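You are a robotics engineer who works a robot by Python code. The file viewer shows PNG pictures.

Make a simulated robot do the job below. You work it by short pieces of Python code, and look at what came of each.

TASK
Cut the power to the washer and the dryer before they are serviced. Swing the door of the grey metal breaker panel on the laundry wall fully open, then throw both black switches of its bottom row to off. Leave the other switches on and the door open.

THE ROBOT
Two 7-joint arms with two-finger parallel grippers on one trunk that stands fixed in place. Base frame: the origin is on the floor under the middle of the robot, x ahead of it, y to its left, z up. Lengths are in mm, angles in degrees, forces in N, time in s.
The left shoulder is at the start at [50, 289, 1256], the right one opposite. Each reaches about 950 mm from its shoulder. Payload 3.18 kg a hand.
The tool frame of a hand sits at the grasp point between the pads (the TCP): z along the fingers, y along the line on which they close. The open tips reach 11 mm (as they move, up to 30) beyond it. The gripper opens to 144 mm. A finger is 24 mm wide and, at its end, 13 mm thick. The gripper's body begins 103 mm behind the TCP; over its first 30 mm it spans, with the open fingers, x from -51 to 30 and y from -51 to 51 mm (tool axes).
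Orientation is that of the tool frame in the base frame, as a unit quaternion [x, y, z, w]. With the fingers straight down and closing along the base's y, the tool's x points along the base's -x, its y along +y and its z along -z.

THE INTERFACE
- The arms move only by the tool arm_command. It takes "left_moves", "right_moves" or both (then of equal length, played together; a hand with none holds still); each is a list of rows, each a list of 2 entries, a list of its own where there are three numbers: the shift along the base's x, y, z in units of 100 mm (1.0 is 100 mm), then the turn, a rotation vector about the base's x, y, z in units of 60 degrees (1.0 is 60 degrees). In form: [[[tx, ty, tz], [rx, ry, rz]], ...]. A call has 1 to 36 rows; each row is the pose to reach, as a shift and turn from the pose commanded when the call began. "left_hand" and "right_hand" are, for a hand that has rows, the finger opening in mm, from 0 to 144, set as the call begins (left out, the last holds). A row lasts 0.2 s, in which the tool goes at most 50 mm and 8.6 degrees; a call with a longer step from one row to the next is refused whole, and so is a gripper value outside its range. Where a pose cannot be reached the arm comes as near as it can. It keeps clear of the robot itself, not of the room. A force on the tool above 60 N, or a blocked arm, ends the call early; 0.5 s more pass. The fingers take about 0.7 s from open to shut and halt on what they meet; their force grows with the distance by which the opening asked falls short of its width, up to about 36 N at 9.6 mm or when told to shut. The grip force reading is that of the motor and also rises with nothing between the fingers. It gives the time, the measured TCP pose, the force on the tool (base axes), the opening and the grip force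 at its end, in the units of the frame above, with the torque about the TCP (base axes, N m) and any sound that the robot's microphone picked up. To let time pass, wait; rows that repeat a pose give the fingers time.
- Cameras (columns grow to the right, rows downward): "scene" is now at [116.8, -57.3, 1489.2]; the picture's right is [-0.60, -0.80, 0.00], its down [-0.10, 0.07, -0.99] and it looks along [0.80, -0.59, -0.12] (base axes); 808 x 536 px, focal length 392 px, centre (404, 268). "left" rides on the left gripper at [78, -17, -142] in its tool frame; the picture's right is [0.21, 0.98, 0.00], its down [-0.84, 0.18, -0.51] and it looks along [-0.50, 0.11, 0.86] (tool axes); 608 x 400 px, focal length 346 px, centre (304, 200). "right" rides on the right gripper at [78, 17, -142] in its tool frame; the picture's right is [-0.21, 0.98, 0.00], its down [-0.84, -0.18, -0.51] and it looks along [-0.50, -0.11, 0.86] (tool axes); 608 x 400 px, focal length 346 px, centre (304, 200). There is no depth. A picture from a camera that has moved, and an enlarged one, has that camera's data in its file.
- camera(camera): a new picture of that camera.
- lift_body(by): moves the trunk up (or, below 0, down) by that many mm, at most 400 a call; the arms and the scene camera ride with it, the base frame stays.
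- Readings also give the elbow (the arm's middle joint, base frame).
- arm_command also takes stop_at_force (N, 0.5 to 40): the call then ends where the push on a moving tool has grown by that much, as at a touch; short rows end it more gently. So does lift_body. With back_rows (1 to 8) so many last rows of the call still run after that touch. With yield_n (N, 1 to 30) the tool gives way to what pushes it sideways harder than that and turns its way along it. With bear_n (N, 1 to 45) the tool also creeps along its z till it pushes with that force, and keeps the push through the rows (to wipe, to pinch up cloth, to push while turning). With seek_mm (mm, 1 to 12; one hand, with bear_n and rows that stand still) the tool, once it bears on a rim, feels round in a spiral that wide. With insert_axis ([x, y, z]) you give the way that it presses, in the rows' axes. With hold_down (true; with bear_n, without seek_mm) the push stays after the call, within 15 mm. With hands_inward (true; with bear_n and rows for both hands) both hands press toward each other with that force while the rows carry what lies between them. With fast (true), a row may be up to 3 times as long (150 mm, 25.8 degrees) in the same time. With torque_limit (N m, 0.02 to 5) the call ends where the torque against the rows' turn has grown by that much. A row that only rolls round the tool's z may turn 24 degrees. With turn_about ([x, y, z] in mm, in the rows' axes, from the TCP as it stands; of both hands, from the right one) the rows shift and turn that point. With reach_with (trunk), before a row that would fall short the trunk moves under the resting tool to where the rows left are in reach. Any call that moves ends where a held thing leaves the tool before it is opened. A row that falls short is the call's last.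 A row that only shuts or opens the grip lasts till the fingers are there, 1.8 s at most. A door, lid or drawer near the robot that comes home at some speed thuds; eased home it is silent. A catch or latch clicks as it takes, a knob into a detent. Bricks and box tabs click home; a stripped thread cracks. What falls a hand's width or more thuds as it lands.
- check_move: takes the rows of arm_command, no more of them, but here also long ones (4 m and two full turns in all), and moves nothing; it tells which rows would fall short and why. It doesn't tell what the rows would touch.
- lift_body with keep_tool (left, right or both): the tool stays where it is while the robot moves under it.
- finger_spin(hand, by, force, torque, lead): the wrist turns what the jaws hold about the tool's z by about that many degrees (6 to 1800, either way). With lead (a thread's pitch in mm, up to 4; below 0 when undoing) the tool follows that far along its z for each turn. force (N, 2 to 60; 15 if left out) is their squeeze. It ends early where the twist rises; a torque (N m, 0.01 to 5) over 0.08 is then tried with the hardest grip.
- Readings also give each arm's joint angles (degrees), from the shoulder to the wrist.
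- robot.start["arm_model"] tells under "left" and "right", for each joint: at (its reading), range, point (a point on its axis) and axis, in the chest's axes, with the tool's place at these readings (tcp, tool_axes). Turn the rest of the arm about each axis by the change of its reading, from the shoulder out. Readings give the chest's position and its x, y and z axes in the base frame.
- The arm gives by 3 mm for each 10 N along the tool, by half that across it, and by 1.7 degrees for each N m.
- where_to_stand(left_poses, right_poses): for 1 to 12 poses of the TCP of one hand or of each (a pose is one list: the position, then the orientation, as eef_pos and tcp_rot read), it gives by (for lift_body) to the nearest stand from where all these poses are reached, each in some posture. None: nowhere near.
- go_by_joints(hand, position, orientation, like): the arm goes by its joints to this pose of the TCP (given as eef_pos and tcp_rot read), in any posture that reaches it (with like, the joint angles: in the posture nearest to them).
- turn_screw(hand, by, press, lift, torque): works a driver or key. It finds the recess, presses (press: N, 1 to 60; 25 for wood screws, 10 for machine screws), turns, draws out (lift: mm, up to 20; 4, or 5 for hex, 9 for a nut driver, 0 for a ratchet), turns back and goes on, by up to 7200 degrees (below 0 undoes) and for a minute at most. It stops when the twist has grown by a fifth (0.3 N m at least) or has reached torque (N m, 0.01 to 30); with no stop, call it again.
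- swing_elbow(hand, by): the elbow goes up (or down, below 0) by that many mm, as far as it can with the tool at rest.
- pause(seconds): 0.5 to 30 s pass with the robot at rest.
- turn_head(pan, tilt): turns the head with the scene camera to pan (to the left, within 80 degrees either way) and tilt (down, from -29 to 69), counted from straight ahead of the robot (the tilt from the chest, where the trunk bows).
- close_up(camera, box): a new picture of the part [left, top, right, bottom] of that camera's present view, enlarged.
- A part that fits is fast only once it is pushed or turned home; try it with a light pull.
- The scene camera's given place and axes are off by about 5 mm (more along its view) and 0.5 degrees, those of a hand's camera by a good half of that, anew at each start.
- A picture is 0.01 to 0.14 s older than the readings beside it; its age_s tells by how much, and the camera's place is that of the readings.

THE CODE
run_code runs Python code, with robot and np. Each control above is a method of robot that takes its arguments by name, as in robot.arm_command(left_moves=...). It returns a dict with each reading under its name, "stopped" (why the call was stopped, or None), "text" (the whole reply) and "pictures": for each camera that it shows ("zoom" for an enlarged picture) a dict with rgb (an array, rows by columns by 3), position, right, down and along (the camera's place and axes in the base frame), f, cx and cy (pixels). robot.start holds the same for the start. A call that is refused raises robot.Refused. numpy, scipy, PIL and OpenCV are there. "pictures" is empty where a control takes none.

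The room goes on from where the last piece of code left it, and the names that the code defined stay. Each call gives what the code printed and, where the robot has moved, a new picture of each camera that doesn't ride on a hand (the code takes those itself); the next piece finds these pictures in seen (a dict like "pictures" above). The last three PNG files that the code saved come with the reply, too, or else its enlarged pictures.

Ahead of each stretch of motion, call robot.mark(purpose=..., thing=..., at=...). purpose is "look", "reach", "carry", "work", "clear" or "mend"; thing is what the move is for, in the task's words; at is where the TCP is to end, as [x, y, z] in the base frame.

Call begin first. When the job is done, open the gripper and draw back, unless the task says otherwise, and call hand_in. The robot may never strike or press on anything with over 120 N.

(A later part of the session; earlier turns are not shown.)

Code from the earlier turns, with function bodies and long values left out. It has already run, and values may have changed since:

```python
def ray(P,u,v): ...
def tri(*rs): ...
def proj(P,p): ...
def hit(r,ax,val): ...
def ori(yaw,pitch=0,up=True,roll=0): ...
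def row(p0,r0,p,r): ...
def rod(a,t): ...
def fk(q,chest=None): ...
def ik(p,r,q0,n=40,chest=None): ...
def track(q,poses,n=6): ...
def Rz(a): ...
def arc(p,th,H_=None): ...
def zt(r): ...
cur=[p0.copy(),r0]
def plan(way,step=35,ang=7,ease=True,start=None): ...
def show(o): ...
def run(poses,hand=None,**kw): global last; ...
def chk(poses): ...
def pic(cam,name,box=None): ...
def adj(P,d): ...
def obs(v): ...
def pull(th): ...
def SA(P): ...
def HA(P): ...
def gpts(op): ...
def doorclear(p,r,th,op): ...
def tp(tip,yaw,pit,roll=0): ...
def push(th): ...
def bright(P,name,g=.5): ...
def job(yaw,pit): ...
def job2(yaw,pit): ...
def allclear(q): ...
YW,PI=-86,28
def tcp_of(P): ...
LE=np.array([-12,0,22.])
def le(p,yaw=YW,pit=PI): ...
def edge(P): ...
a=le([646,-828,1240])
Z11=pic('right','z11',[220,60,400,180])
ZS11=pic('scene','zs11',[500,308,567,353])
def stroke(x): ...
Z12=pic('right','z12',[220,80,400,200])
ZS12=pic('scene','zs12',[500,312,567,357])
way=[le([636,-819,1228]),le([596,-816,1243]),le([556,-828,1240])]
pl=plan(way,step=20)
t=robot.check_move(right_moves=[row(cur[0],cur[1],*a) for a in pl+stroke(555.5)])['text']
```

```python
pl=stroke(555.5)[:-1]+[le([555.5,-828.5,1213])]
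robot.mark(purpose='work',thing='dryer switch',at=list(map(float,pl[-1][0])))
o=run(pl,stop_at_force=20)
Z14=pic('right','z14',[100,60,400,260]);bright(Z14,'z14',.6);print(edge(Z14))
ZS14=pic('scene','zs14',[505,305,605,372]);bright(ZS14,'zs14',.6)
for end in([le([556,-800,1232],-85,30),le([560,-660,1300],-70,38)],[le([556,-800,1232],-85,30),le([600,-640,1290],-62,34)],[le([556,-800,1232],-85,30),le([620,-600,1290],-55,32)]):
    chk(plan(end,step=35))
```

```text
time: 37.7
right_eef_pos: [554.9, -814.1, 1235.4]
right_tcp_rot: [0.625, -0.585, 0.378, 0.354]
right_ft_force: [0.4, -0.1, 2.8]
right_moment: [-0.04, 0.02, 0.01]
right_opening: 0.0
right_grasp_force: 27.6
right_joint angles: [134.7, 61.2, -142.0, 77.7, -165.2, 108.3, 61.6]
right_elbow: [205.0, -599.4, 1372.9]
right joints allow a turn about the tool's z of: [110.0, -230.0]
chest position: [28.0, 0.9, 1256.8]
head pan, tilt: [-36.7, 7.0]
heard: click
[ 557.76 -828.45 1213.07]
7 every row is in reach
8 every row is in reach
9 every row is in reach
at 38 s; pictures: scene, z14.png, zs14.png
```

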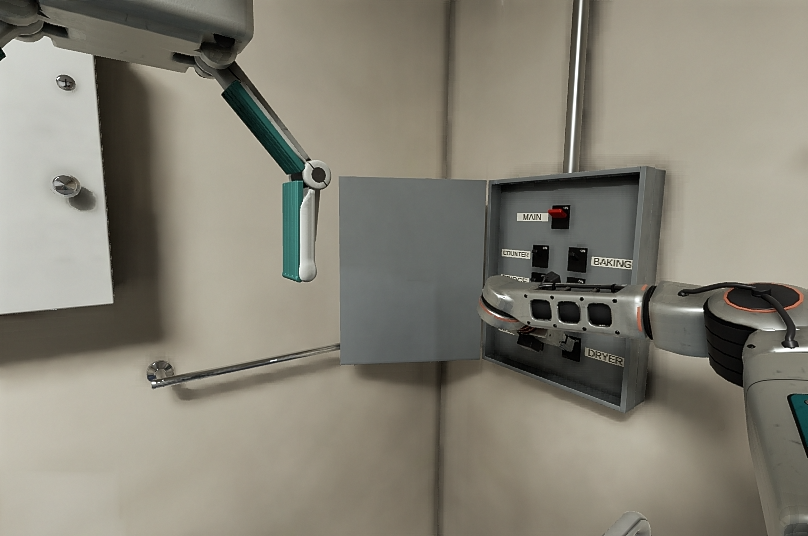

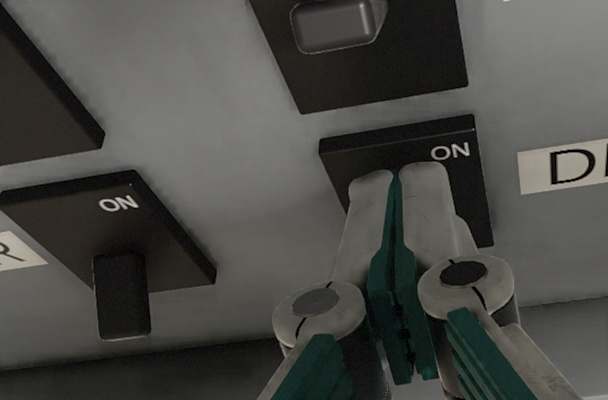

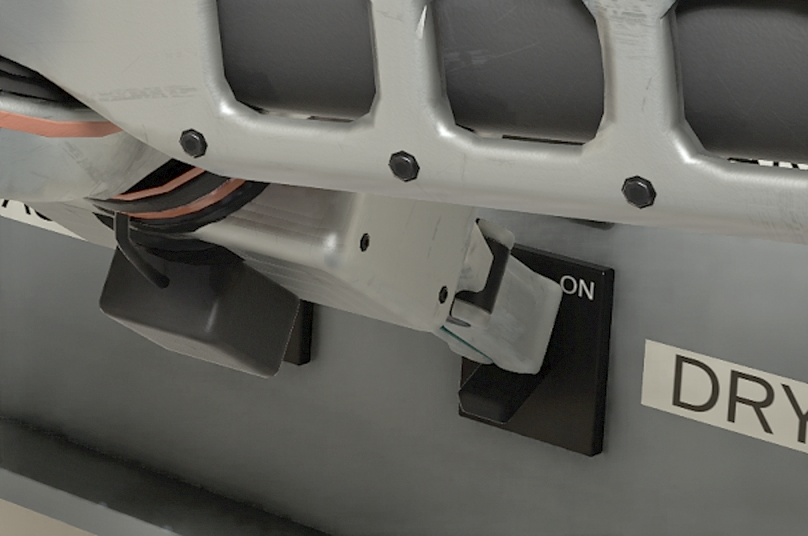

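```python
end=[le([556,-800,1232],-85,30),le([560,-650,1305],-70,38)]
pl=plan(end,step=33)
robot.mark(purpose='clear',thing='breaker panel',at=list(map(float,end[-1][0])))
print([p.round() for p,r in pl])
o=run(pl[:2]);o=run(pl[2:],hand=100)
ZF=pic('scene','zf',[440,190,725,380]);bright(ZF,'zf',.6)
RF=pic('right','rf');bright(RF,'rf',.6)
```

```text
[array([ 555., -805., 1241.]), array([ 555., -784., 1255.]), array([ 555., -758., 1271.]), array([ 556., -731., 1286.]), array([ 556., -703., 1300.]), array([ 556., -675., 1314.]), array([ 556., -652., 1323.]), array([ 557., -641., 1328.])]
time: 38.7
right_eef_pos: [555.3, -783.6, 1253.1]
right_tcp_rot: [0.638, -0.583, 0.37, 0.339]
right_ft_force: [0.0, -0.4, 0.2]
right_moment: [0.02, -0.01, 0.01]
right_opening: 0.0
right_grasp_force: 27.7
right_joint angles: [138.6, 60.1, -142.3, 81.0, -163.8, 112.4, 58.7]
right_elbow: [200.1, -593.7, 1387.2]
right joints allow a turn about the tool's z of: [110.0, -230.0]
chest position: [28.4, -0.0, 1256.8]
head pan, tilt: [-36.7, 7.0]
time: 40.3
right_eef_pos: [556.6, -641.7, 1326.8]
right_tcp_rot: [0.734, -0.515, 0.361, 0.256]
right_ft_force: [-0.8, -0.3, -0.4]
right_moment: [0.01, -0.01, 0.01]
right_opening: 99.8
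right_grasp_force: 0.1
right_joint angles: [151.1, 55.6, -138.8, 94.9, -153.8, 120.9, 49.2]
right_elbow: [178.1, -574.5, 1440.7]
right joints allow a turn about the tool's z of: [130.0, -220.0]
chest position: [28.2, 0.6, 1256.7]
head pan, tilt: [-36.7, 7.0]
at 40 s; pictures: scene, zf.png, rf.png
```

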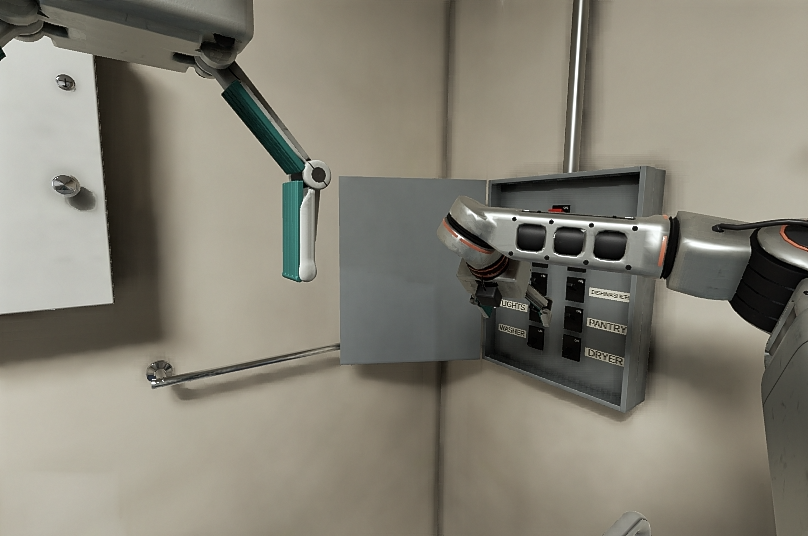

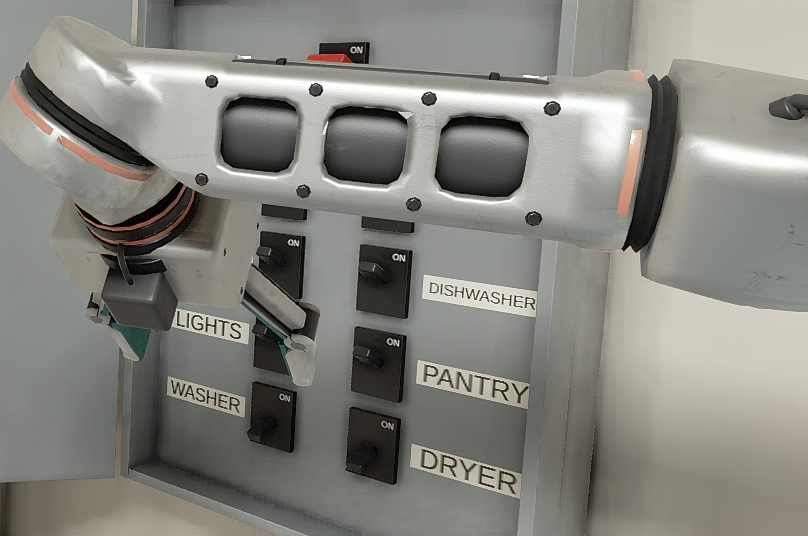

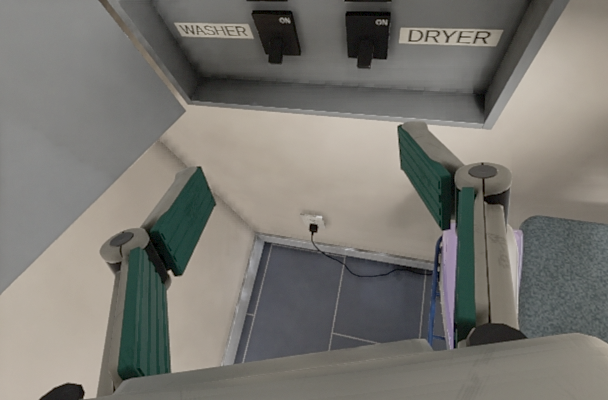

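Request:
hand_in()

```text
Handed in.
```

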